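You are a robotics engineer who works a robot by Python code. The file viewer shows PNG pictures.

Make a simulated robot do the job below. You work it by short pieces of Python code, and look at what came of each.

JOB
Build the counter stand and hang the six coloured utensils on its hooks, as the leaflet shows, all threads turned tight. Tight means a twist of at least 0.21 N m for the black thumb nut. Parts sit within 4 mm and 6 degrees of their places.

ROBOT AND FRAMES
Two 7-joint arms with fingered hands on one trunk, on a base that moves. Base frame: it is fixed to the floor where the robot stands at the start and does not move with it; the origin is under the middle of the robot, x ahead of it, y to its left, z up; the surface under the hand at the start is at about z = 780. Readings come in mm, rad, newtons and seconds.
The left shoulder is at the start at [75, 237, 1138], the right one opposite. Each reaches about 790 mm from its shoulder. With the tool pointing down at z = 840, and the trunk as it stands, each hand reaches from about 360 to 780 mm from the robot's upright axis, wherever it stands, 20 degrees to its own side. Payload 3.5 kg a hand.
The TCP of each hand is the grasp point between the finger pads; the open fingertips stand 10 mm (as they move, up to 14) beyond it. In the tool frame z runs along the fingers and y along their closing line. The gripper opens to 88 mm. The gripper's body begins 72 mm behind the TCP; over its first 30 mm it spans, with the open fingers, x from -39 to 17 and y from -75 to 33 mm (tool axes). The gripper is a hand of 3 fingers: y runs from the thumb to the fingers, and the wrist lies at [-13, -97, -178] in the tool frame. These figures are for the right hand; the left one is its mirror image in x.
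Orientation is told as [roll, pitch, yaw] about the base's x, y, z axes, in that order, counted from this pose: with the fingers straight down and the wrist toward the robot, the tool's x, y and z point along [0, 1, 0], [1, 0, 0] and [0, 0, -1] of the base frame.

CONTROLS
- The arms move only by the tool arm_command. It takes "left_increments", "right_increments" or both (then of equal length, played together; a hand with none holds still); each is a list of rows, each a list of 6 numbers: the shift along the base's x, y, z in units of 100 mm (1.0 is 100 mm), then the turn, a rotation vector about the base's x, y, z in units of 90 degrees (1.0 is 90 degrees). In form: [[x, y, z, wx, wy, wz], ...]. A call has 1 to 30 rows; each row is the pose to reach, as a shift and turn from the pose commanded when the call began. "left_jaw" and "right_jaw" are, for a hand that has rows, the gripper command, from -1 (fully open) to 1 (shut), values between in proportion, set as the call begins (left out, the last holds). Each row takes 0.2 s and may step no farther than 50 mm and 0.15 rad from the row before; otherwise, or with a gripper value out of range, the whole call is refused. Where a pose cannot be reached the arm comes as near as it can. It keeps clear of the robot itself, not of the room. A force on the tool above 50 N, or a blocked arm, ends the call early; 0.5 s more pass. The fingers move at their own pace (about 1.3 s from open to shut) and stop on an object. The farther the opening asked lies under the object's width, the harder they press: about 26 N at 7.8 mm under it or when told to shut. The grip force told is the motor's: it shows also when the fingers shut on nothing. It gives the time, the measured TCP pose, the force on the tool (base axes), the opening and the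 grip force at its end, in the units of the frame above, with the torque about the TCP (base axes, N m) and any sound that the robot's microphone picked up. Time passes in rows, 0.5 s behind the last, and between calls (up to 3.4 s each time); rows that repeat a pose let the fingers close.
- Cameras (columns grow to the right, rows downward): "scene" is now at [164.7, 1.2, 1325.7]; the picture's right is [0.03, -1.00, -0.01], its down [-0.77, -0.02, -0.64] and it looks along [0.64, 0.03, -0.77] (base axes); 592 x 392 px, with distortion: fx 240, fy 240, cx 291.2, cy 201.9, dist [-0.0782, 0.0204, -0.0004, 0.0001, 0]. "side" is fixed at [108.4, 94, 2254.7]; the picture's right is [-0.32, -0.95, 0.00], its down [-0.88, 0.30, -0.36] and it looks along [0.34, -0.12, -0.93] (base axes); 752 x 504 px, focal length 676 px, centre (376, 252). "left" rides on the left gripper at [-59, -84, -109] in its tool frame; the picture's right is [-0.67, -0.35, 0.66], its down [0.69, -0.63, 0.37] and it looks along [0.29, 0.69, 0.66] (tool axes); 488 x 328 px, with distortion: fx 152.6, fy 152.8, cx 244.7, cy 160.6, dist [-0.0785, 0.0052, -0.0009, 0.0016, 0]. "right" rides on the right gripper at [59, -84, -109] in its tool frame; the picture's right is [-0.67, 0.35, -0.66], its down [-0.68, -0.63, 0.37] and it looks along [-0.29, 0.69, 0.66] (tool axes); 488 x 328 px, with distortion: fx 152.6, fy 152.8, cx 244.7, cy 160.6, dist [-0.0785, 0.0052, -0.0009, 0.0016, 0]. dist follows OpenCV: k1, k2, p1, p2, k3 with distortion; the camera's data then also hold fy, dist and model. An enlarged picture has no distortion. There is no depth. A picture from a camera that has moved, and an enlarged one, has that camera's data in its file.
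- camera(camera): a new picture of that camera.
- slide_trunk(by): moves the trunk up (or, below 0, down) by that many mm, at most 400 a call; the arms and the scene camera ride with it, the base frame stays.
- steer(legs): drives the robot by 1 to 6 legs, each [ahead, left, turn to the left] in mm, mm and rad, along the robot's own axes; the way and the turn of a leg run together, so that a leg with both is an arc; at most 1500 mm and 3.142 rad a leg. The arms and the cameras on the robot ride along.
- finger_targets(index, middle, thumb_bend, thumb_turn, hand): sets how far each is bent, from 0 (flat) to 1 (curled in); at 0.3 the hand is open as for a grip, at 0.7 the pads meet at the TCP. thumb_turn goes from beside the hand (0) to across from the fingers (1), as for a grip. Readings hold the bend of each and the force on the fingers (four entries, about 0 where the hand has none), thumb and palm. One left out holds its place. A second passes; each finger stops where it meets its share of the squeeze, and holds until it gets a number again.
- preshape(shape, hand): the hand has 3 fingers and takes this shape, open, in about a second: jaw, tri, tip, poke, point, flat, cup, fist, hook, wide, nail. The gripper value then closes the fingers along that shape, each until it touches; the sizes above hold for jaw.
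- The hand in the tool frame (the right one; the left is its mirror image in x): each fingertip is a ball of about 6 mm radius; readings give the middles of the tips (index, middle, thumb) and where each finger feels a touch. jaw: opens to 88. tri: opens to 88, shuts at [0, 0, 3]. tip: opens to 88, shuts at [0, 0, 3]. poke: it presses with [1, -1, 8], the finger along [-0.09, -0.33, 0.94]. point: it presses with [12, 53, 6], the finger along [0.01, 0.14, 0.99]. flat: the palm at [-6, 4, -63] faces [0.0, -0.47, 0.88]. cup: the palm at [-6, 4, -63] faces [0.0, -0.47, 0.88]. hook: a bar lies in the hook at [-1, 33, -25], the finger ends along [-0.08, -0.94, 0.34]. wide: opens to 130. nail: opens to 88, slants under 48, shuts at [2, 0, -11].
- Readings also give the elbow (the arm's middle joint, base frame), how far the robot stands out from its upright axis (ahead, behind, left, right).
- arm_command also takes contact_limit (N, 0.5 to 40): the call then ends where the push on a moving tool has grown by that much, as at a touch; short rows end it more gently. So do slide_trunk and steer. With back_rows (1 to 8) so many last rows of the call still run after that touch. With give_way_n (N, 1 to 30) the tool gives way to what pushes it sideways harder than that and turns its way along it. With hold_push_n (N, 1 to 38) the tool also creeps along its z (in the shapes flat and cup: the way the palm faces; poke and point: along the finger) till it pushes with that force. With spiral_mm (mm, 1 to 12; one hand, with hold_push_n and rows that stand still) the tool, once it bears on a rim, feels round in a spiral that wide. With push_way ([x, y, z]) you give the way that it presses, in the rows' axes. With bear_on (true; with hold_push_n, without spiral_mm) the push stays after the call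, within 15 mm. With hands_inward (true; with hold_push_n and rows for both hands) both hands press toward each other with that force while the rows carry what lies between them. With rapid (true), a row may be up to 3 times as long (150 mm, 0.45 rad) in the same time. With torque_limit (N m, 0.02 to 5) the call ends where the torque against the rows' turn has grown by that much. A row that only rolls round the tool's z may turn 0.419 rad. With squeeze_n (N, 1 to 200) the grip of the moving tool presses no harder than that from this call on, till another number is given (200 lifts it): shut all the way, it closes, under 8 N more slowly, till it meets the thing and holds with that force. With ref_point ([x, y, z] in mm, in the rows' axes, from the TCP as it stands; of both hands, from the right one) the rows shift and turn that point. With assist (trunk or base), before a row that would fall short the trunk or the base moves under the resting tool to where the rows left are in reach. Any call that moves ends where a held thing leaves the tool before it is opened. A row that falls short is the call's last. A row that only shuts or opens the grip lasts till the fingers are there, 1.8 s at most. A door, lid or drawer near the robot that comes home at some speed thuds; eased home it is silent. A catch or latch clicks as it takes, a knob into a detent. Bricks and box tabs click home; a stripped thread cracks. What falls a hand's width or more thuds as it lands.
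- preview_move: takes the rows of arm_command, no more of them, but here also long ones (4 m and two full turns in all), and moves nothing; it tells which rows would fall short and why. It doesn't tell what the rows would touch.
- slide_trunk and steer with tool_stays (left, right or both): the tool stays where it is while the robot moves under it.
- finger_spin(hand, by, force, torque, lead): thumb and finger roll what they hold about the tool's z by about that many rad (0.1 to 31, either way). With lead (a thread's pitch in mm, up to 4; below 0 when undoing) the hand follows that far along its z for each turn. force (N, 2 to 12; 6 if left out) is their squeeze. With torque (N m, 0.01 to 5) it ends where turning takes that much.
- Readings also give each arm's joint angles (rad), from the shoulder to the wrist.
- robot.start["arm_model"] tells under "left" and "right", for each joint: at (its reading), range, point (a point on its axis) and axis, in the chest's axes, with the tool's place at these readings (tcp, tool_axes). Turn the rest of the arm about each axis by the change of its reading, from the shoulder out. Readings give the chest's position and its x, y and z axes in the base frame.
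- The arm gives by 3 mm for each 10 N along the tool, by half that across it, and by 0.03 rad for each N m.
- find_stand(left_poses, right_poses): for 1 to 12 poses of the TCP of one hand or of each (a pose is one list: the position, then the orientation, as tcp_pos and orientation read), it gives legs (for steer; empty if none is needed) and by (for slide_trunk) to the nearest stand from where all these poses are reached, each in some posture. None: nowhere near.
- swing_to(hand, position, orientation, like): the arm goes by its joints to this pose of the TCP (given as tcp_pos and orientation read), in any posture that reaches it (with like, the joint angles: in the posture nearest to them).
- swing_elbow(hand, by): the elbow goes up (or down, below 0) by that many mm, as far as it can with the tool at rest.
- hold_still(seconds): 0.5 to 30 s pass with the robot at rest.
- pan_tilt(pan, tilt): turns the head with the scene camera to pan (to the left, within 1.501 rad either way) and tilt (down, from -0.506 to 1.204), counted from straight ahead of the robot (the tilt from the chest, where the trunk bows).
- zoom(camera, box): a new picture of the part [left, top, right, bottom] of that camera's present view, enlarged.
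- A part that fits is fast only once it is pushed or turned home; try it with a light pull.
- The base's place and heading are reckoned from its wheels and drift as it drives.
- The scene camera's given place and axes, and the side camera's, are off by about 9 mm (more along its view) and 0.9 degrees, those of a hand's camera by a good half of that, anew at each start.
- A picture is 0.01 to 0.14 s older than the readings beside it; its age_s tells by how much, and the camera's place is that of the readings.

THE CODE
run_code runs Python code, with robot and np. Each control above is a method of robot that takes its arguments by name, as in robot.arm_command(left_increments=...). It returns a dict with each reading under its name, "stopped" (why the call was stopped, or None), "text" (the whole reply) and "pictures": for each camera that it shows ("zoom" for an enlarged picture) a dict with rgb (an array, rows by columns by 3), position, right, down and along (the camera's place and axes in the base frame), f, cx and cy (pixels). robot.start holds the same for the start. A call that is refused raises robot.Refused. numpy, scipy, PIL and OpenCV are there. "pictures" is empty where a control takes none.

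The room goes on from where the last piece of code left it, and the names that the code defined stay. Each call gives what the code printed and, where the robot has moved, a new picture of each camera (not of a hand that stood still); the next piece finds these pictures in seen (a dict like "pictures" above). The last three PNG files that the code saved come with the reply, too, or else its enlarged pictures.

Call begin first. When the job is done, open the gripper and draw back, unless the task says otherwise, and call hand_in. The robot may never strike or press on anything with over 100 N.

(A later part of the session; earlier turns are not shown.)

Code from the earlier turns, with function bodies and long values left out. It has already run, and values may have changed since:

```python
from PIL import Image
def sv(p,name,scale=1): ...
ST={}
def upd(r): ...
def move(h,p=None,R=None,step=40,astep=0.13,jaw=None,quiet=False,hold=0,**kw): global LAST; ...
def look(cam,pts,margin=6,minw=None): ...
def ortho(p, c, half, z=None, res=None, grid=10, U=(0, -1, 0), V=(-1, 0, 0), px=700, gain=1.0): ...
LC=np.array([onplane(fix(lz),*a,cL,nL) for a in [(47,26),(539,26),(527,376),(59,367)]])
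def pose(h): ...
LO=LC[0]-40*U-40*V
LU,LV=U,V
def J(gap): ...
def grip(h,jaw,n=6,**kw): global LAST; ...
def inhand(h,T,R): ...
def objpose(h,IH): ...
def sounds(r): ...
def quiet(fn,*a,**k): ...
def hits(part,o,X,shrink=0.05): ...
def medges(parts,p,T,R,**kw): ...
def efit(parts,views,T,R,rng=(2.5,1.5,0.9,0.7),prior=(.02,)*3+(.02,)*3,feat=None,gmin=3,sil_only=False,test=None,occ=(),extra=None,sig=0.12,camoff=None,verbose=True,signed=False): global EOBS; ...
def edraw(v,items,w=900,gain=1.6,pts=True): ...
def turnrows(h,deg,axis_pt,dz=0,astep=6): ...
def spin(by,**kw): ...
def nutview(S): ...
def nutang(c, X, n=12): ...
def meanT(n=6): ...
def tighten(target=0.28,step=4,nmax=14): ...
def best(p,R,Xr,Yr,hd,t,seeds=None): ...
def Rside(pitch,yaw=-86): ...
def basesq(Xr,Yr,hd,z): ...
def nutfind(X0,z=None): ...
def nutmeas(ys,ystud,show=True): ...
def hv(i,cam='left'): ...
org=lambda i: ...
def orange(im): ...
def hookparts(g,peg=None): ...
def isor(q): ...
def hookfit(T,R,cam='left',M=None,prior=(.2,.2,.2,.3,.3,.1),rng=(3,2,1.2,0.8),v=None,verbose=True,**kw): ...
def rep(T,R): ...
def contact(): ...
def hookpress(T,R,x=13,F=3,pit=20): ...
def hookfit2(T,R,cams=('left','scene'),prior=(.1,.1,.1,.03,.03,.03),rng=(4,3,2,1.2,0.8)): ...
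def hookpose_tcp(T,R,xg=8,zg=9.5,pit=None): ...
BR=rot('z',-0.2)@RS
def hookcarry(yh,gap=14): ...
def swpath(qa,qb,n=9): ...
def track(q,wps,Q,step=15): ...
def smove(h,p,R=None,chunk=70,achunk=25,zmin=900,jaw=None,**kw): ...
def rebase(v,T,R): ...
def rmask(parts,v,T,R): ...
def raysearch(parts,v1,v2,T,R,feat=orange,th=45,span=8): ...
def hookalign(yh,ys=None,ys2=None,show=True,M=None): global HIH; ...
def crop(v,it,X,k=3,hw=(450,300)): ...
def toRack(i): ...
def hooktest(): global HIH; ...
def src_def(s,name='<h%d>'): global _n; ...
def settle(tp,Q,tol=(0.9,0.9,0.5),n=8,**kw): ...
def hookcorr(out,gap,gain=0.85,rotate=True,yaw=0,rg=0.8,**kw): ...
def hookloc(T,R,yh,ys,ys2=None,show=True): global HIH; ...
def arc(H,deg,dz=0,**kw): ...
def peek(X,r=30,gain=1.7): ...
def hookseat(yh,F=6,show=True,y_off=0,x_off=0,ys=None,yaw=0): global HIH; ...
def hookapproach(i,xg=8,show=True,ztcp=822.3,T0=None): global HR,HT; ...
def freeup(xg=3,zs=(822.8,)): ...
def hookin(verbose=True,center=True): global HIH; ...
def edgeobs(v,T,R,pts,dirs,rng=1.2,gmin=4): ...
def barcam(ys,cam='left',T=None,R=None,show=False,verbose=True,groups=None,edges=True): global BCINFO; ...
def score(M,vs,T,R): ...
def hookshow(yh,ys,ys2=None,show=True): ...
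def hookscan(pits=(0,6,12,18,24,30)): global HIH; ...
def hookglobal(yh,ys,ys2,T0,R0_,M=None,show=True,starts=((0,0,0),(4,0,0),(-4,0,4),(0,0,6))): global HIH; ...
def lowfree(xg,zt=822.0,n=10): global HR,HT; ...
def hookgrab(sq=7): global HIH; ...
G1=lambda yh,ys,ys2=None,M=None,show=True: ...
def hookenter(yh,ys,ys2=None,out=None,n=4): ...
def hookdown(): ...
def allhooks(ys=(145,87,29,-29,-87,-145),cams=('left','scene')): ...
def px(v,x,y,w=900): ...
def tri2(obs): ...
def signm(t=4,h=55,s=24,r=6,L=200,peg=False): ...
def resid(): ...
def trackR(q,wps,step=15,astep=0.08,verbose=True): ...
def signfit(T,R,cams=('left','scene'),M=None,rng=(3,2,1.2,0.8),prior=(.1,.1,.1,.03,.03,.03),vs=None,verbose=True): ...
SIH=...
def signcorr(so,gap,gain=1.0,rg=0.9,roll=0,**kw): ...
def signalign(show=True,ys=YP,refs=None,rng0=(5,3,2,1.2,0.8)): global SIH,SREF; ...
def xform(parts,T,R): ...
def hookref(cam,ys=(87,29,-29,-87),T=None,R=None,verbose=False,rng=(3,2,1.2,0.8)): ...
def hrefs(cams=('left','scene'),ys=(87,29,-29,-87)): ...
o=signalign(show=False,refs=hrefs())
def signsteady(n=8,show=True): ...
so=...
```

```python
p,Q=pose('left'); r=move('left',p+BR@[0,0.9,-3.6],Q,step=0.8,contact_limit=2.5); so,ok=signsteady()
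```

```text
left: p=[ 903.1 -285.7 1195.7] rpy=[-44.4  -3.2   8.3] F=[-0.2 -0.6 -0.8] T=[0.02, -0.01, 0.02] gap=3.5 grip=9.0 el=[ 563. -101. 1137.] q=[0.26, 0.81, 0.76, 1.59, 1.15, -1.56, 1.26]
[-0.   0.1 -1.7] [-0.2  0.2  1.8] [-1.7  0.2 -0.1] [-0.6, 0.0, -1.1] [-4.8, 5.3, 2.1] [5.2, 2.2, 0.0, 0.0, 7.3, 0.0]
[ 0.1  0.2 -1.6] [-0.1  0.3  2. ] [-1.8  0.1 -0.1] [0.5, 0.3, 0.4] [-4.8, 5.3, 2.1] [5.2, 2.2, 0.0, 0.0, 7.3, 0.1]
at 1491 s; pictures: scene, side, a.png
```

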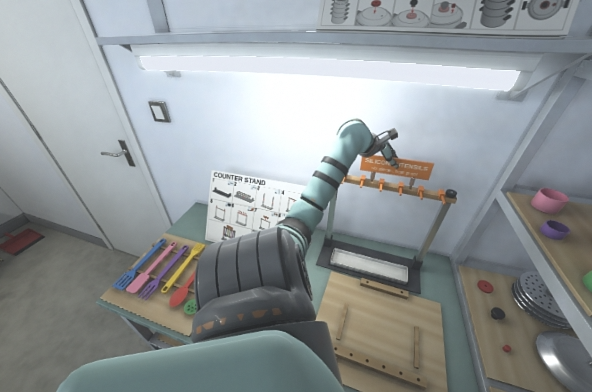

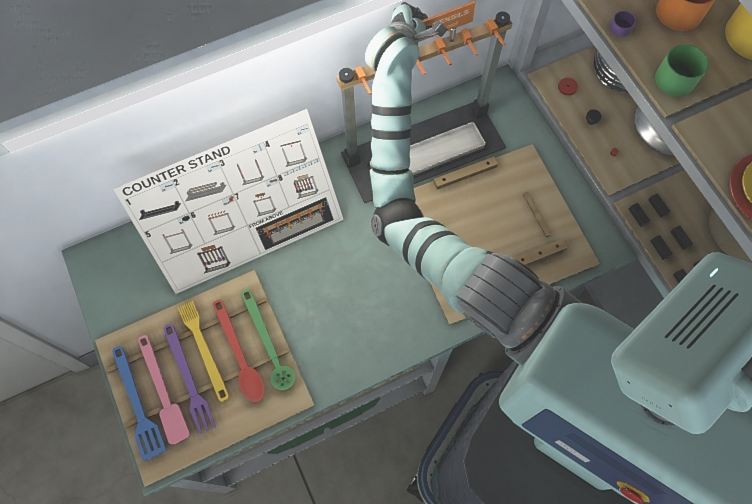

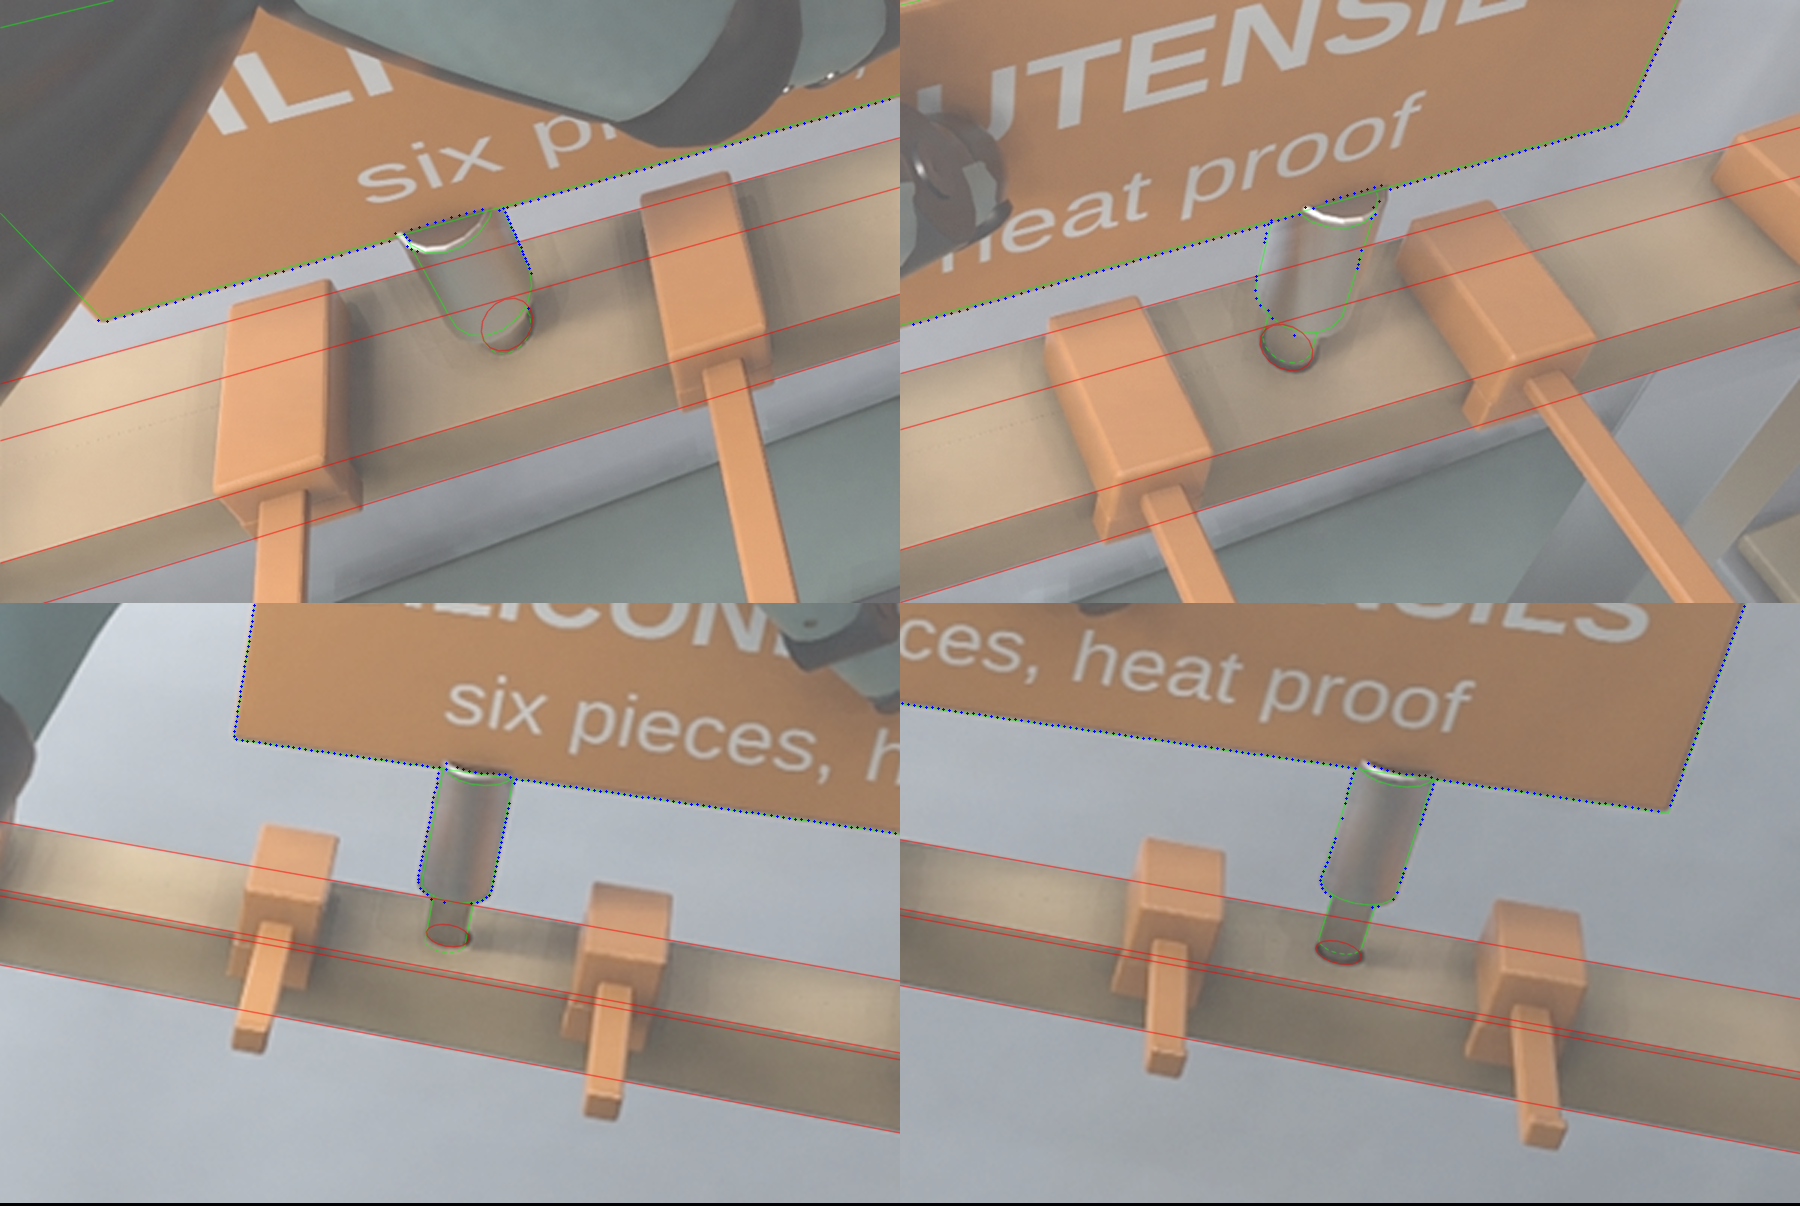

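```python
r=signcorr(so,-5,gain=0,roll=-0.4,rg=1.0,step=0.8,contact_limit=2.8); so,ok=signsteady()
```

```text
[ 0.3  0.3 -4.9] [ 1.1  0.3 -5.8] [ 0.4 -0.4  0.4] [0.4, -1.1, -1.3] [-4.8, 5.3, 2.1] [5.0, 2.3, 0.1, 0.0, 7.2, 0.0]
[ 0.3  0.3 -5.1] [ 1.2  0.3 -5.8] [ 0.3 -0.4  0.4] [-0.2, -0.1, -0.7] [-4.8, 5.3, 2.1] [5.3, 2.3, 0.1, 0.0, 7.6, 0.1]
at 1494 s; pictures: scene, left, side, a.png
```

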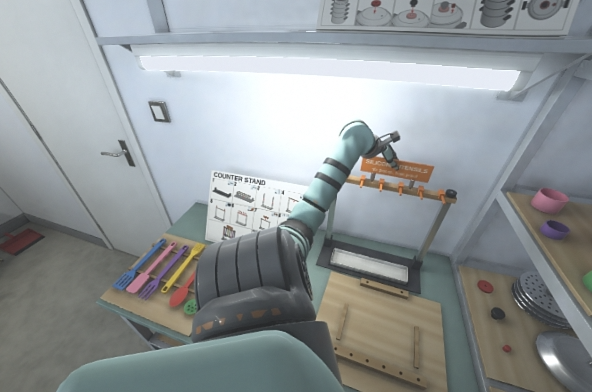

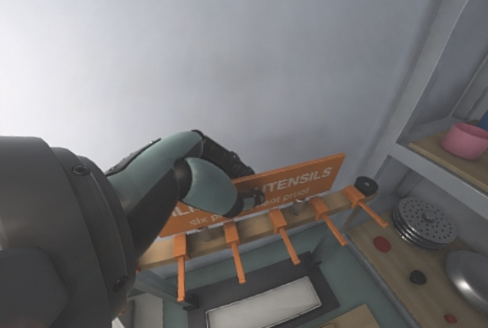

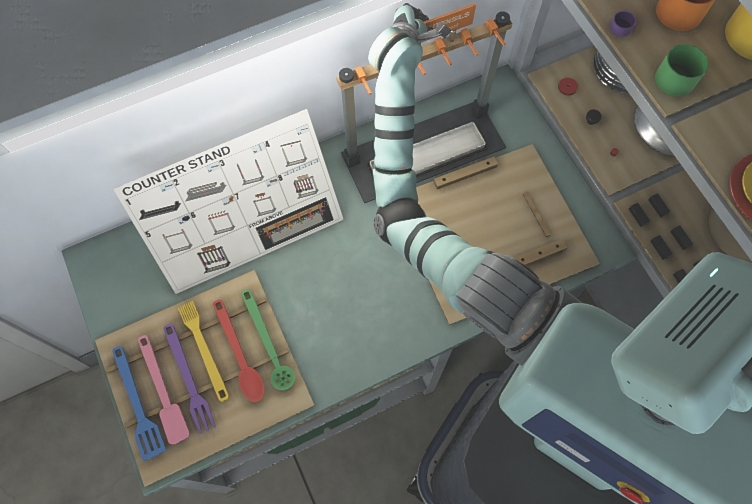

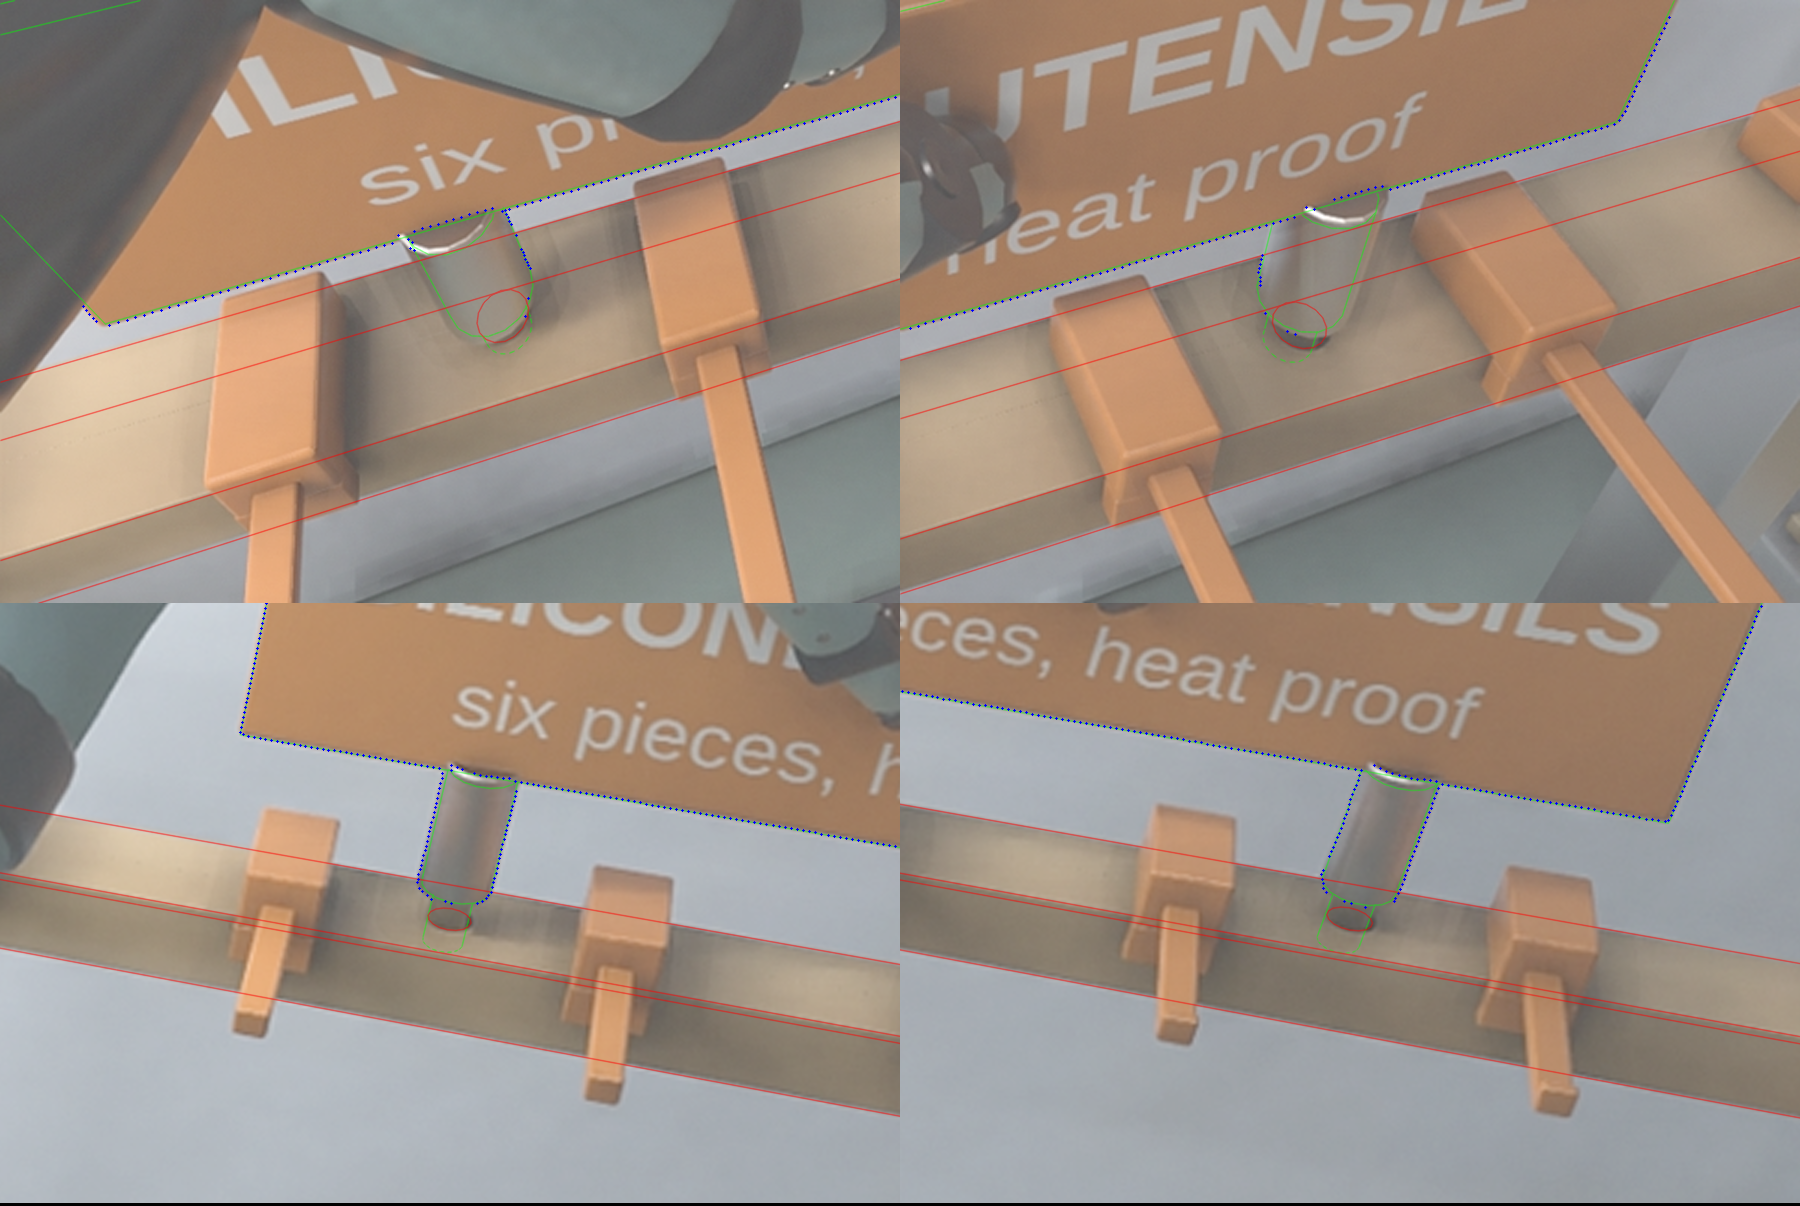

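```python
p,Q=pose('left'); r=move('left',p+[0,0,-9],Q,step=1.0,contact_limit=4); sounds(r); so,ok=signsteady()
```

```text
left: p=[ 904.1 -290.6 1182.6] rpy=[-42.6  -3.8   8.2] F=[ 0.  -0.3  1.4] T=[-0.02, 0.01, -0.02] gap=3.4 grip=8.9 el=[ 558. -109. 1131.] q=[0.26, 0.78, 0.75, 1.59, 1.11, -1.55, 1.23]
STOPPED: stopped in row 9 (left hand): the force on the tool changed by as much as was asked; the commanded pose now lies on the row's line, as far along as the tool got
[ -0.5  -0.3 -11.6] [  0.9  -0.3 -11.9] [ 0.1 -0.6  0.7] [-0.2, 0.2, 1.9] [-4.8, 5.3, 2.1] [5.7, 2.6, 0.0, 0.0, 8.0, 0.1]
[ -0.9  -0.1 -11.3] [  0.4  -0.1 -11.5] [ 0.1 -0.4  0.7] [0.0, 0.3, 1.1] [-4.8, 5.3, 2.1] [5.5, 2.6, 0.1, 0.0, 8.1, 0.1]
at 1497 s; pictures: scene, left, side, a.png
```

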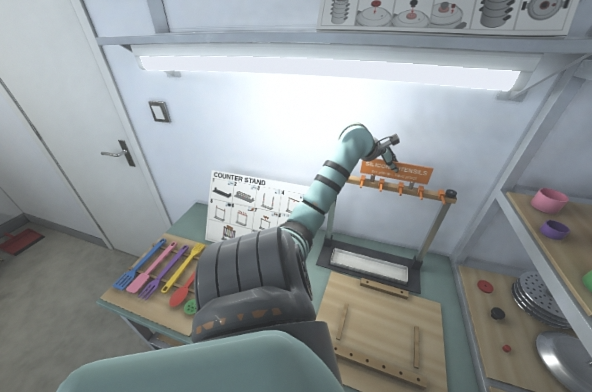

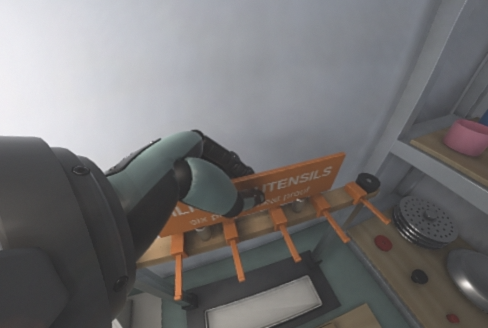

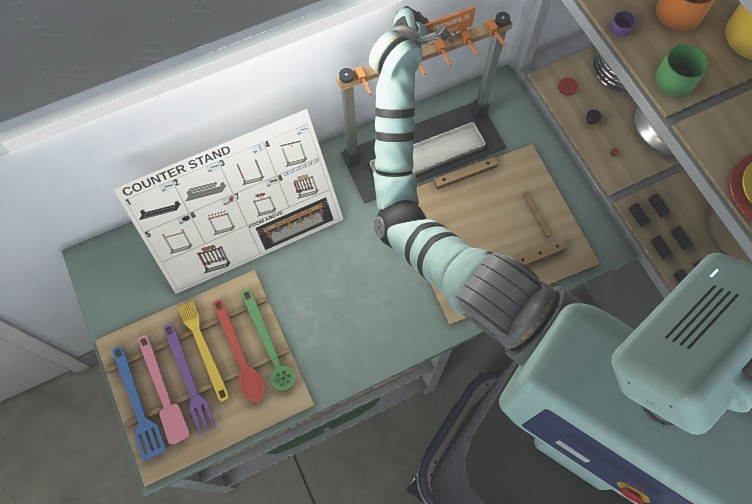

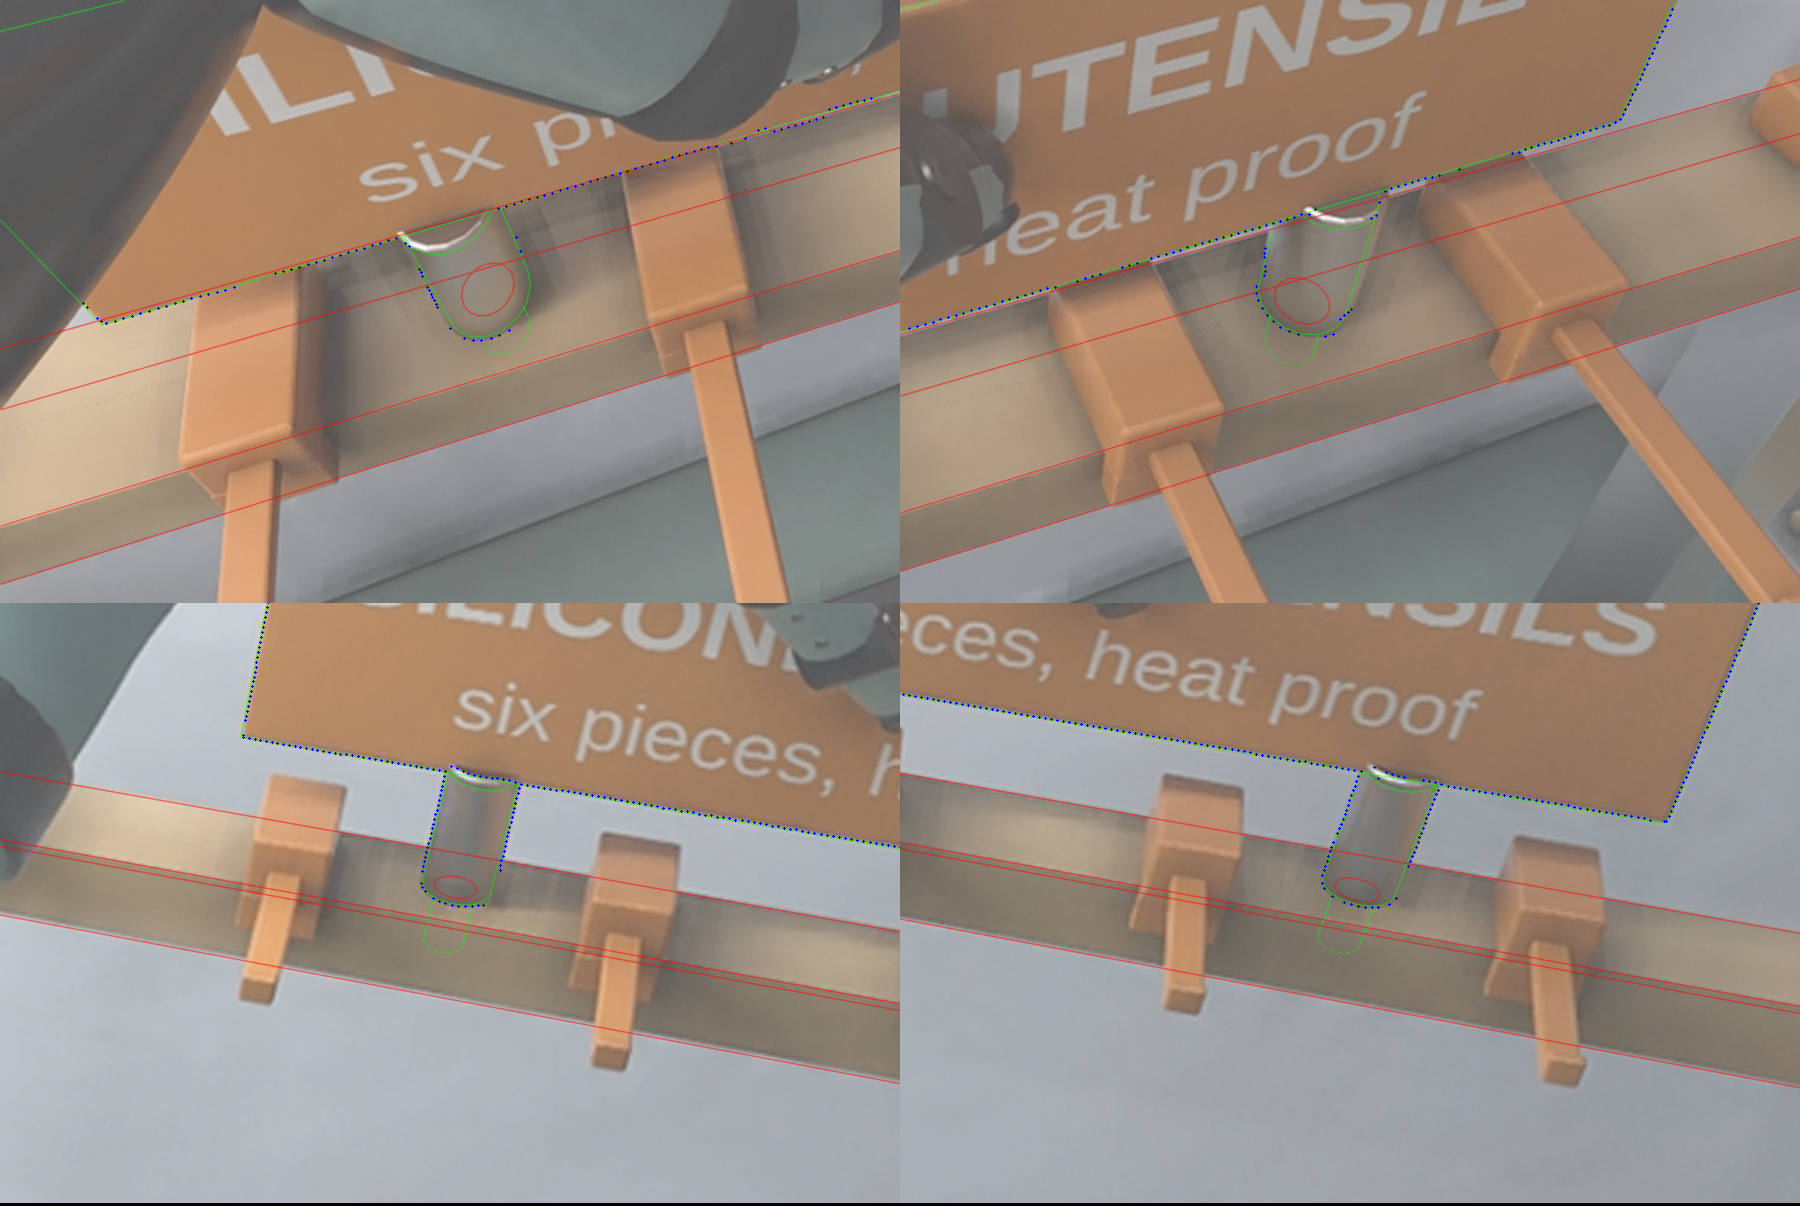

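```python
Ts_,Rs_=objpose('left',SIH)
grip('left',J(40),n=6)
p,Q=pose('left'); r=move('left',p+BR@[0,15,48],Q,step=6,contact_limit=3)
SIH=inhand('left',Ts_,Rs_); o=signalign(refs=hrefs())
if not r['stopped']:
    p,_=pose('left'); r=move('left',p+BR@[-110,10,0],Q,step=20,contact_limit=4)
```

```text
left: p=[ 904.2 -290.7 1182.1] rpy=[-42.6  -3.8   8.2] F=[-0.1 -0.1 -0.2] T=[0.02, -0.01, 0.01] gap=40.4 grip=0.1 el=[ 558. -109. 1131.] q=[0.26, 0.78, 0.75, 1.59, 1.11, -1.55, 1.23]
   tips [[-5.0, 25.7, 3.5], [9.8, 26.0, 2.6], [0.3, -26.4, 2.1]] ff [0.0, 0.0, 0.0, 0.0, 0.0, 0.0] []
left: p=[ 901.7 -274.  1229.6] rpy=[-42.6  -3.8   8.2] F=[-0.7 -0.4  0.5] T=[-0.01, 0.01, 0.01] gap=40.4 grip=0.0 el=[ 574.  -97. 1162.] q=[0.28, 0.88, 0.78, 1.59, 1.22, -1.68, 1.31]
pegs L [  0.4  -0.4 -12.2] R [  1.4  -0.4 -12.1] (plate only [  0.2  -0.5 -12.5] [  1.   -0.5 -12. ] ) rot [-0.  -0.5  0.5] F [-0.7, -0.4, 0.5] [139, 151, 497, 540, 447, 601] refs [(array([ 0.1, -0.1,  0.5]), array([-0.1, -0.3,  0.1])), (array([ 2.1, -0.5, -0.1]), array([-0. ,  0.5, -0. ]))]
left: p=[ 792.5 -271.1 1230.1] rpy=[-42.6  -3.8   8.2] F=[-0.1 -0.1  0.2] T=[0.01, 0.0, 0.01] gap=40.4 grip=0.1 el=[ 525.  -53. 1120.] q=[0.04, 0.78, 0.85, 2.09, 1.36, -1.9, 1.65]
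at 1507 s; pictures: scene, left, side, a.png
```

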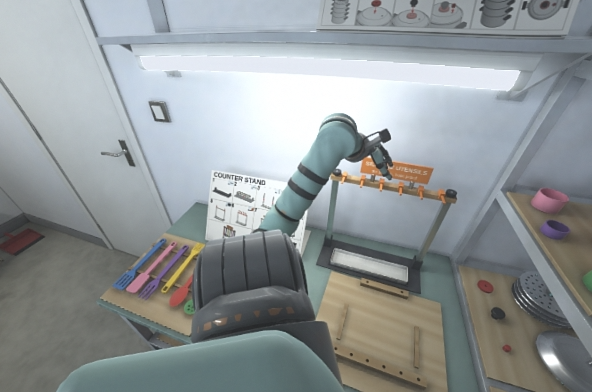

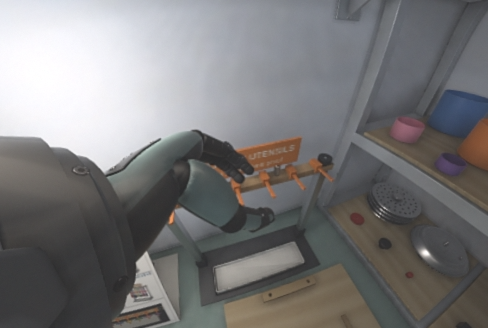

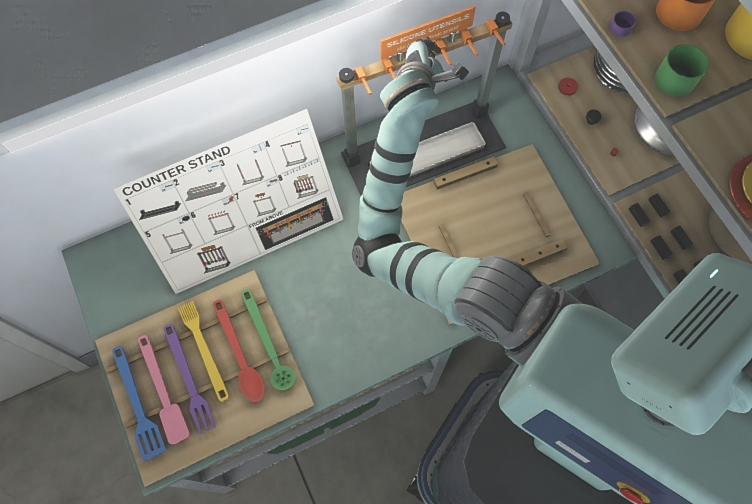

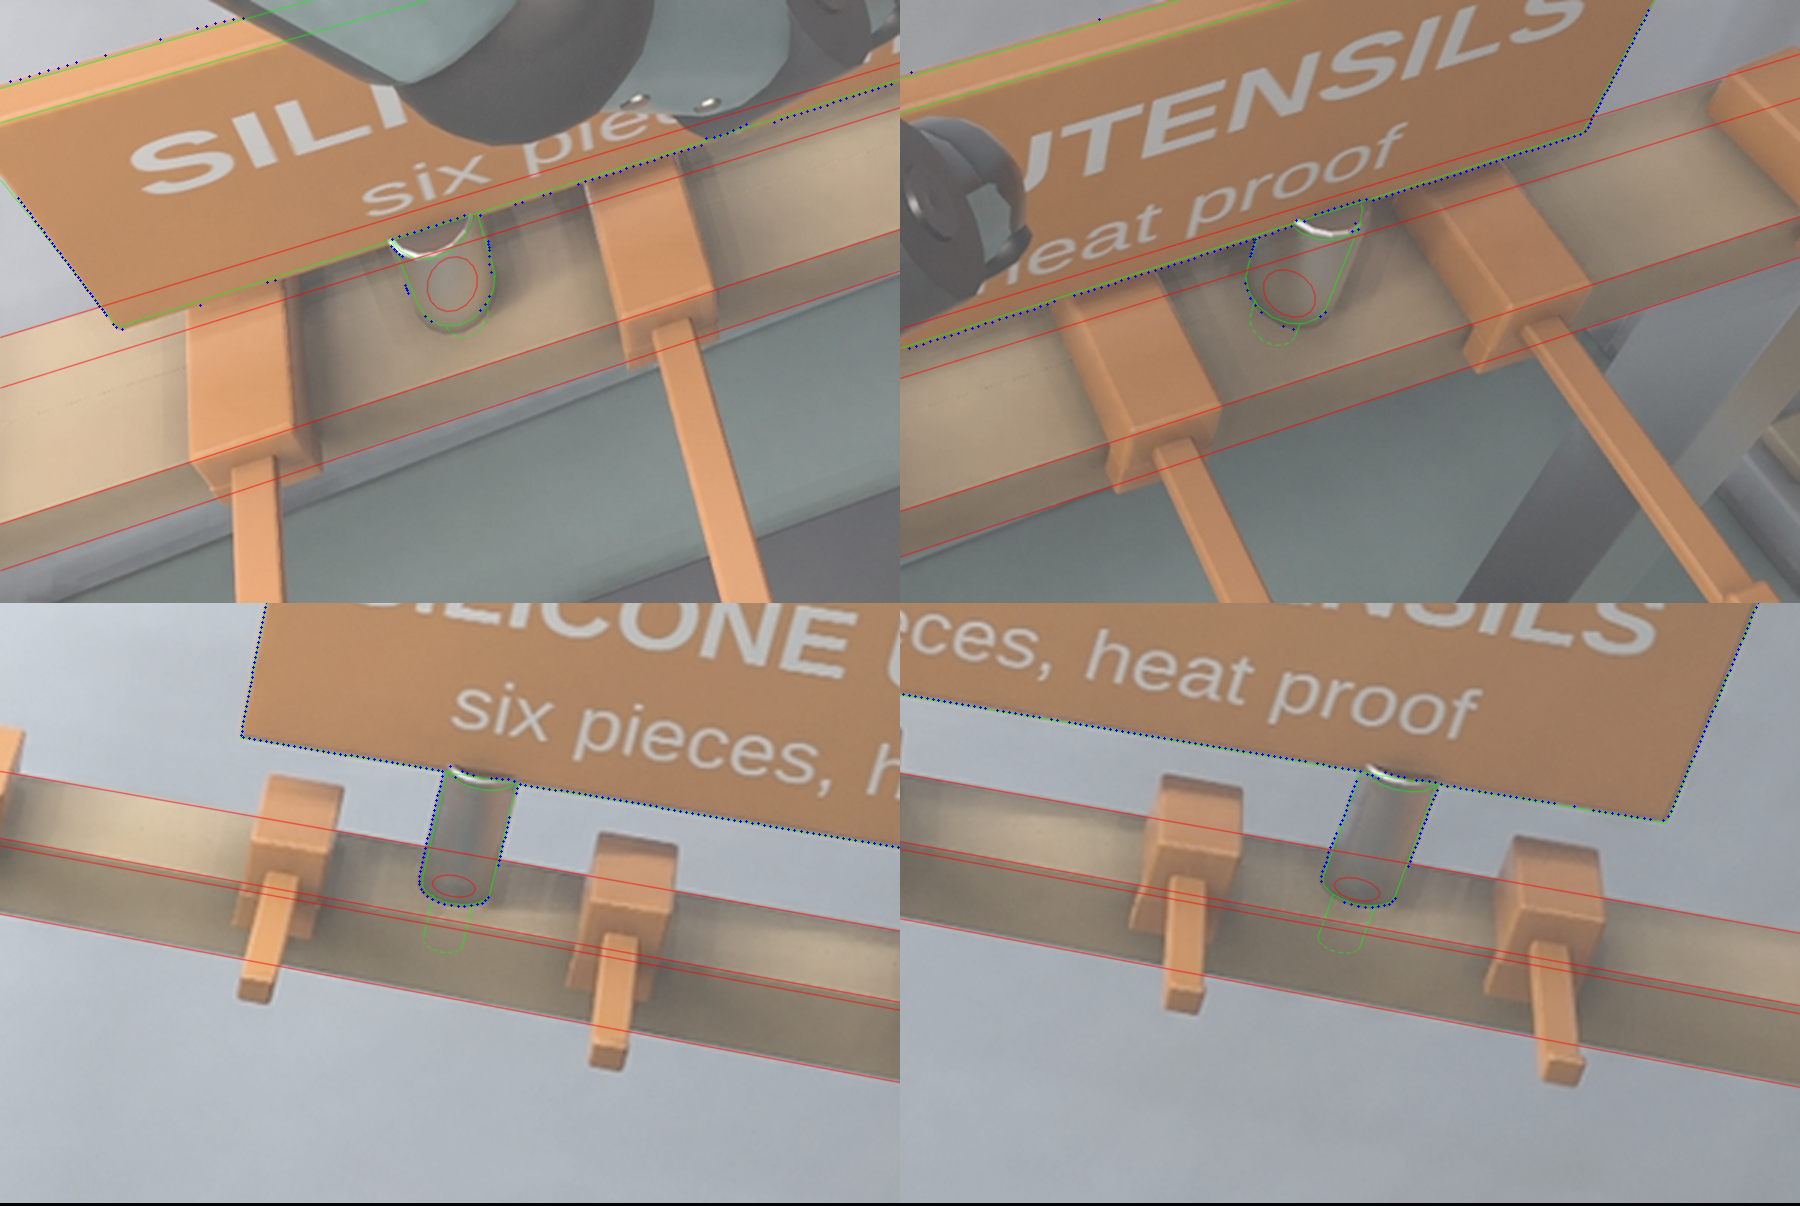

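```python
z1=robot.zoom(camera='side',box=[85,265,335,490])['pictures']['zoom']
z2=robot.zoom(camera='side',box=[250,160,345,255])['pictures']['zoom']
z3=robot.zoom(camera='side',box=[180,228,255,285])['pictures']['zoom']
sv(z1,'a.png',2); sv(z2,'b.png',1.6); sv(z3,'c.png',1.4)
```

```text
at 1507 s; pictures: a.png, b.png, c.png
```

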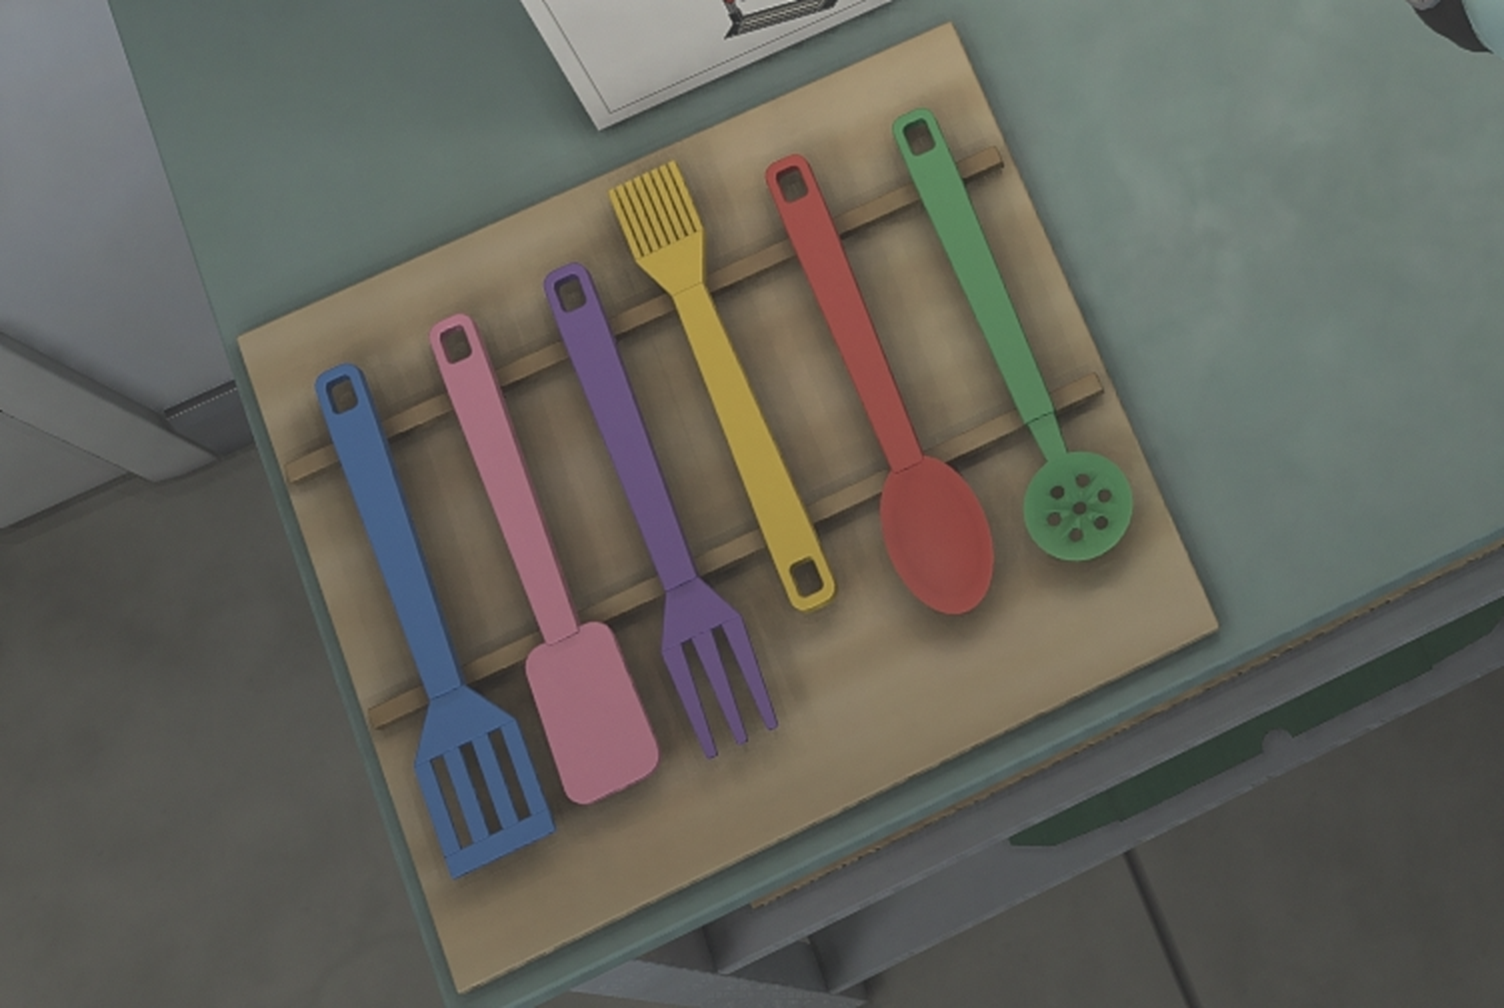

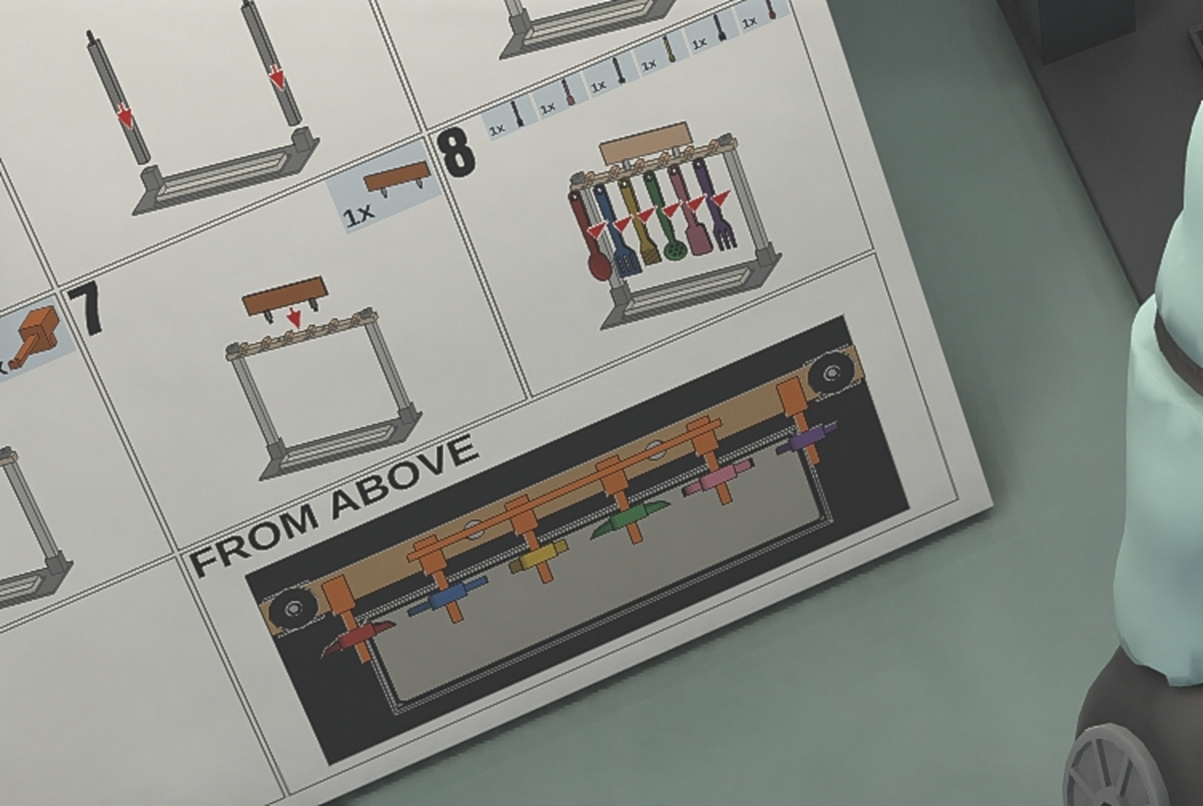

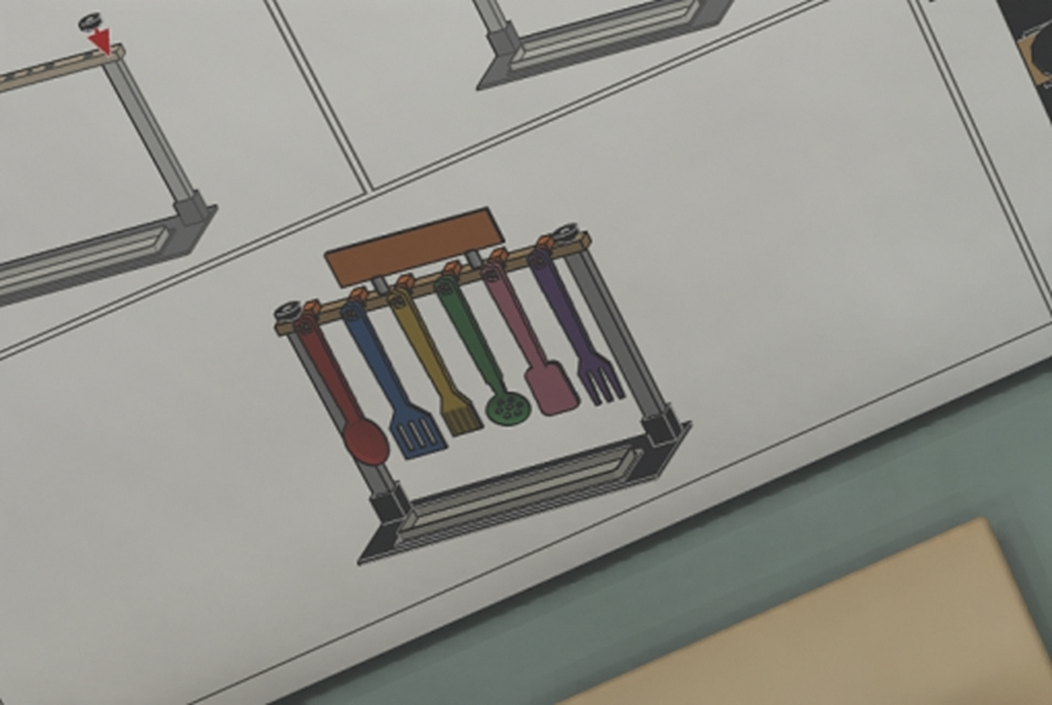

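```python
vs_=look('side',[[x,y,805] for x in(380,700) for y in(170,560)],4)
im=ortho(vs_,[540,360,806],(210,160),grid=20,px=1400,gain=1.3); Image.fromarray(im).save('a.png')
print(LO,LU,LV,LC)
```

```text
[ 867.1  428.9 1079.3] [ 0.1 -1.  -0. ] [-0.5 -0.1 -0.9] [[ 851.8  386.9 1044.7]
 [ 900.7  -29.6 1044.6]
 [ 751.2  -47.6  784.1]
 [ 702.   370.9  784. ]]
at 1507 s; pictures: a.png
```

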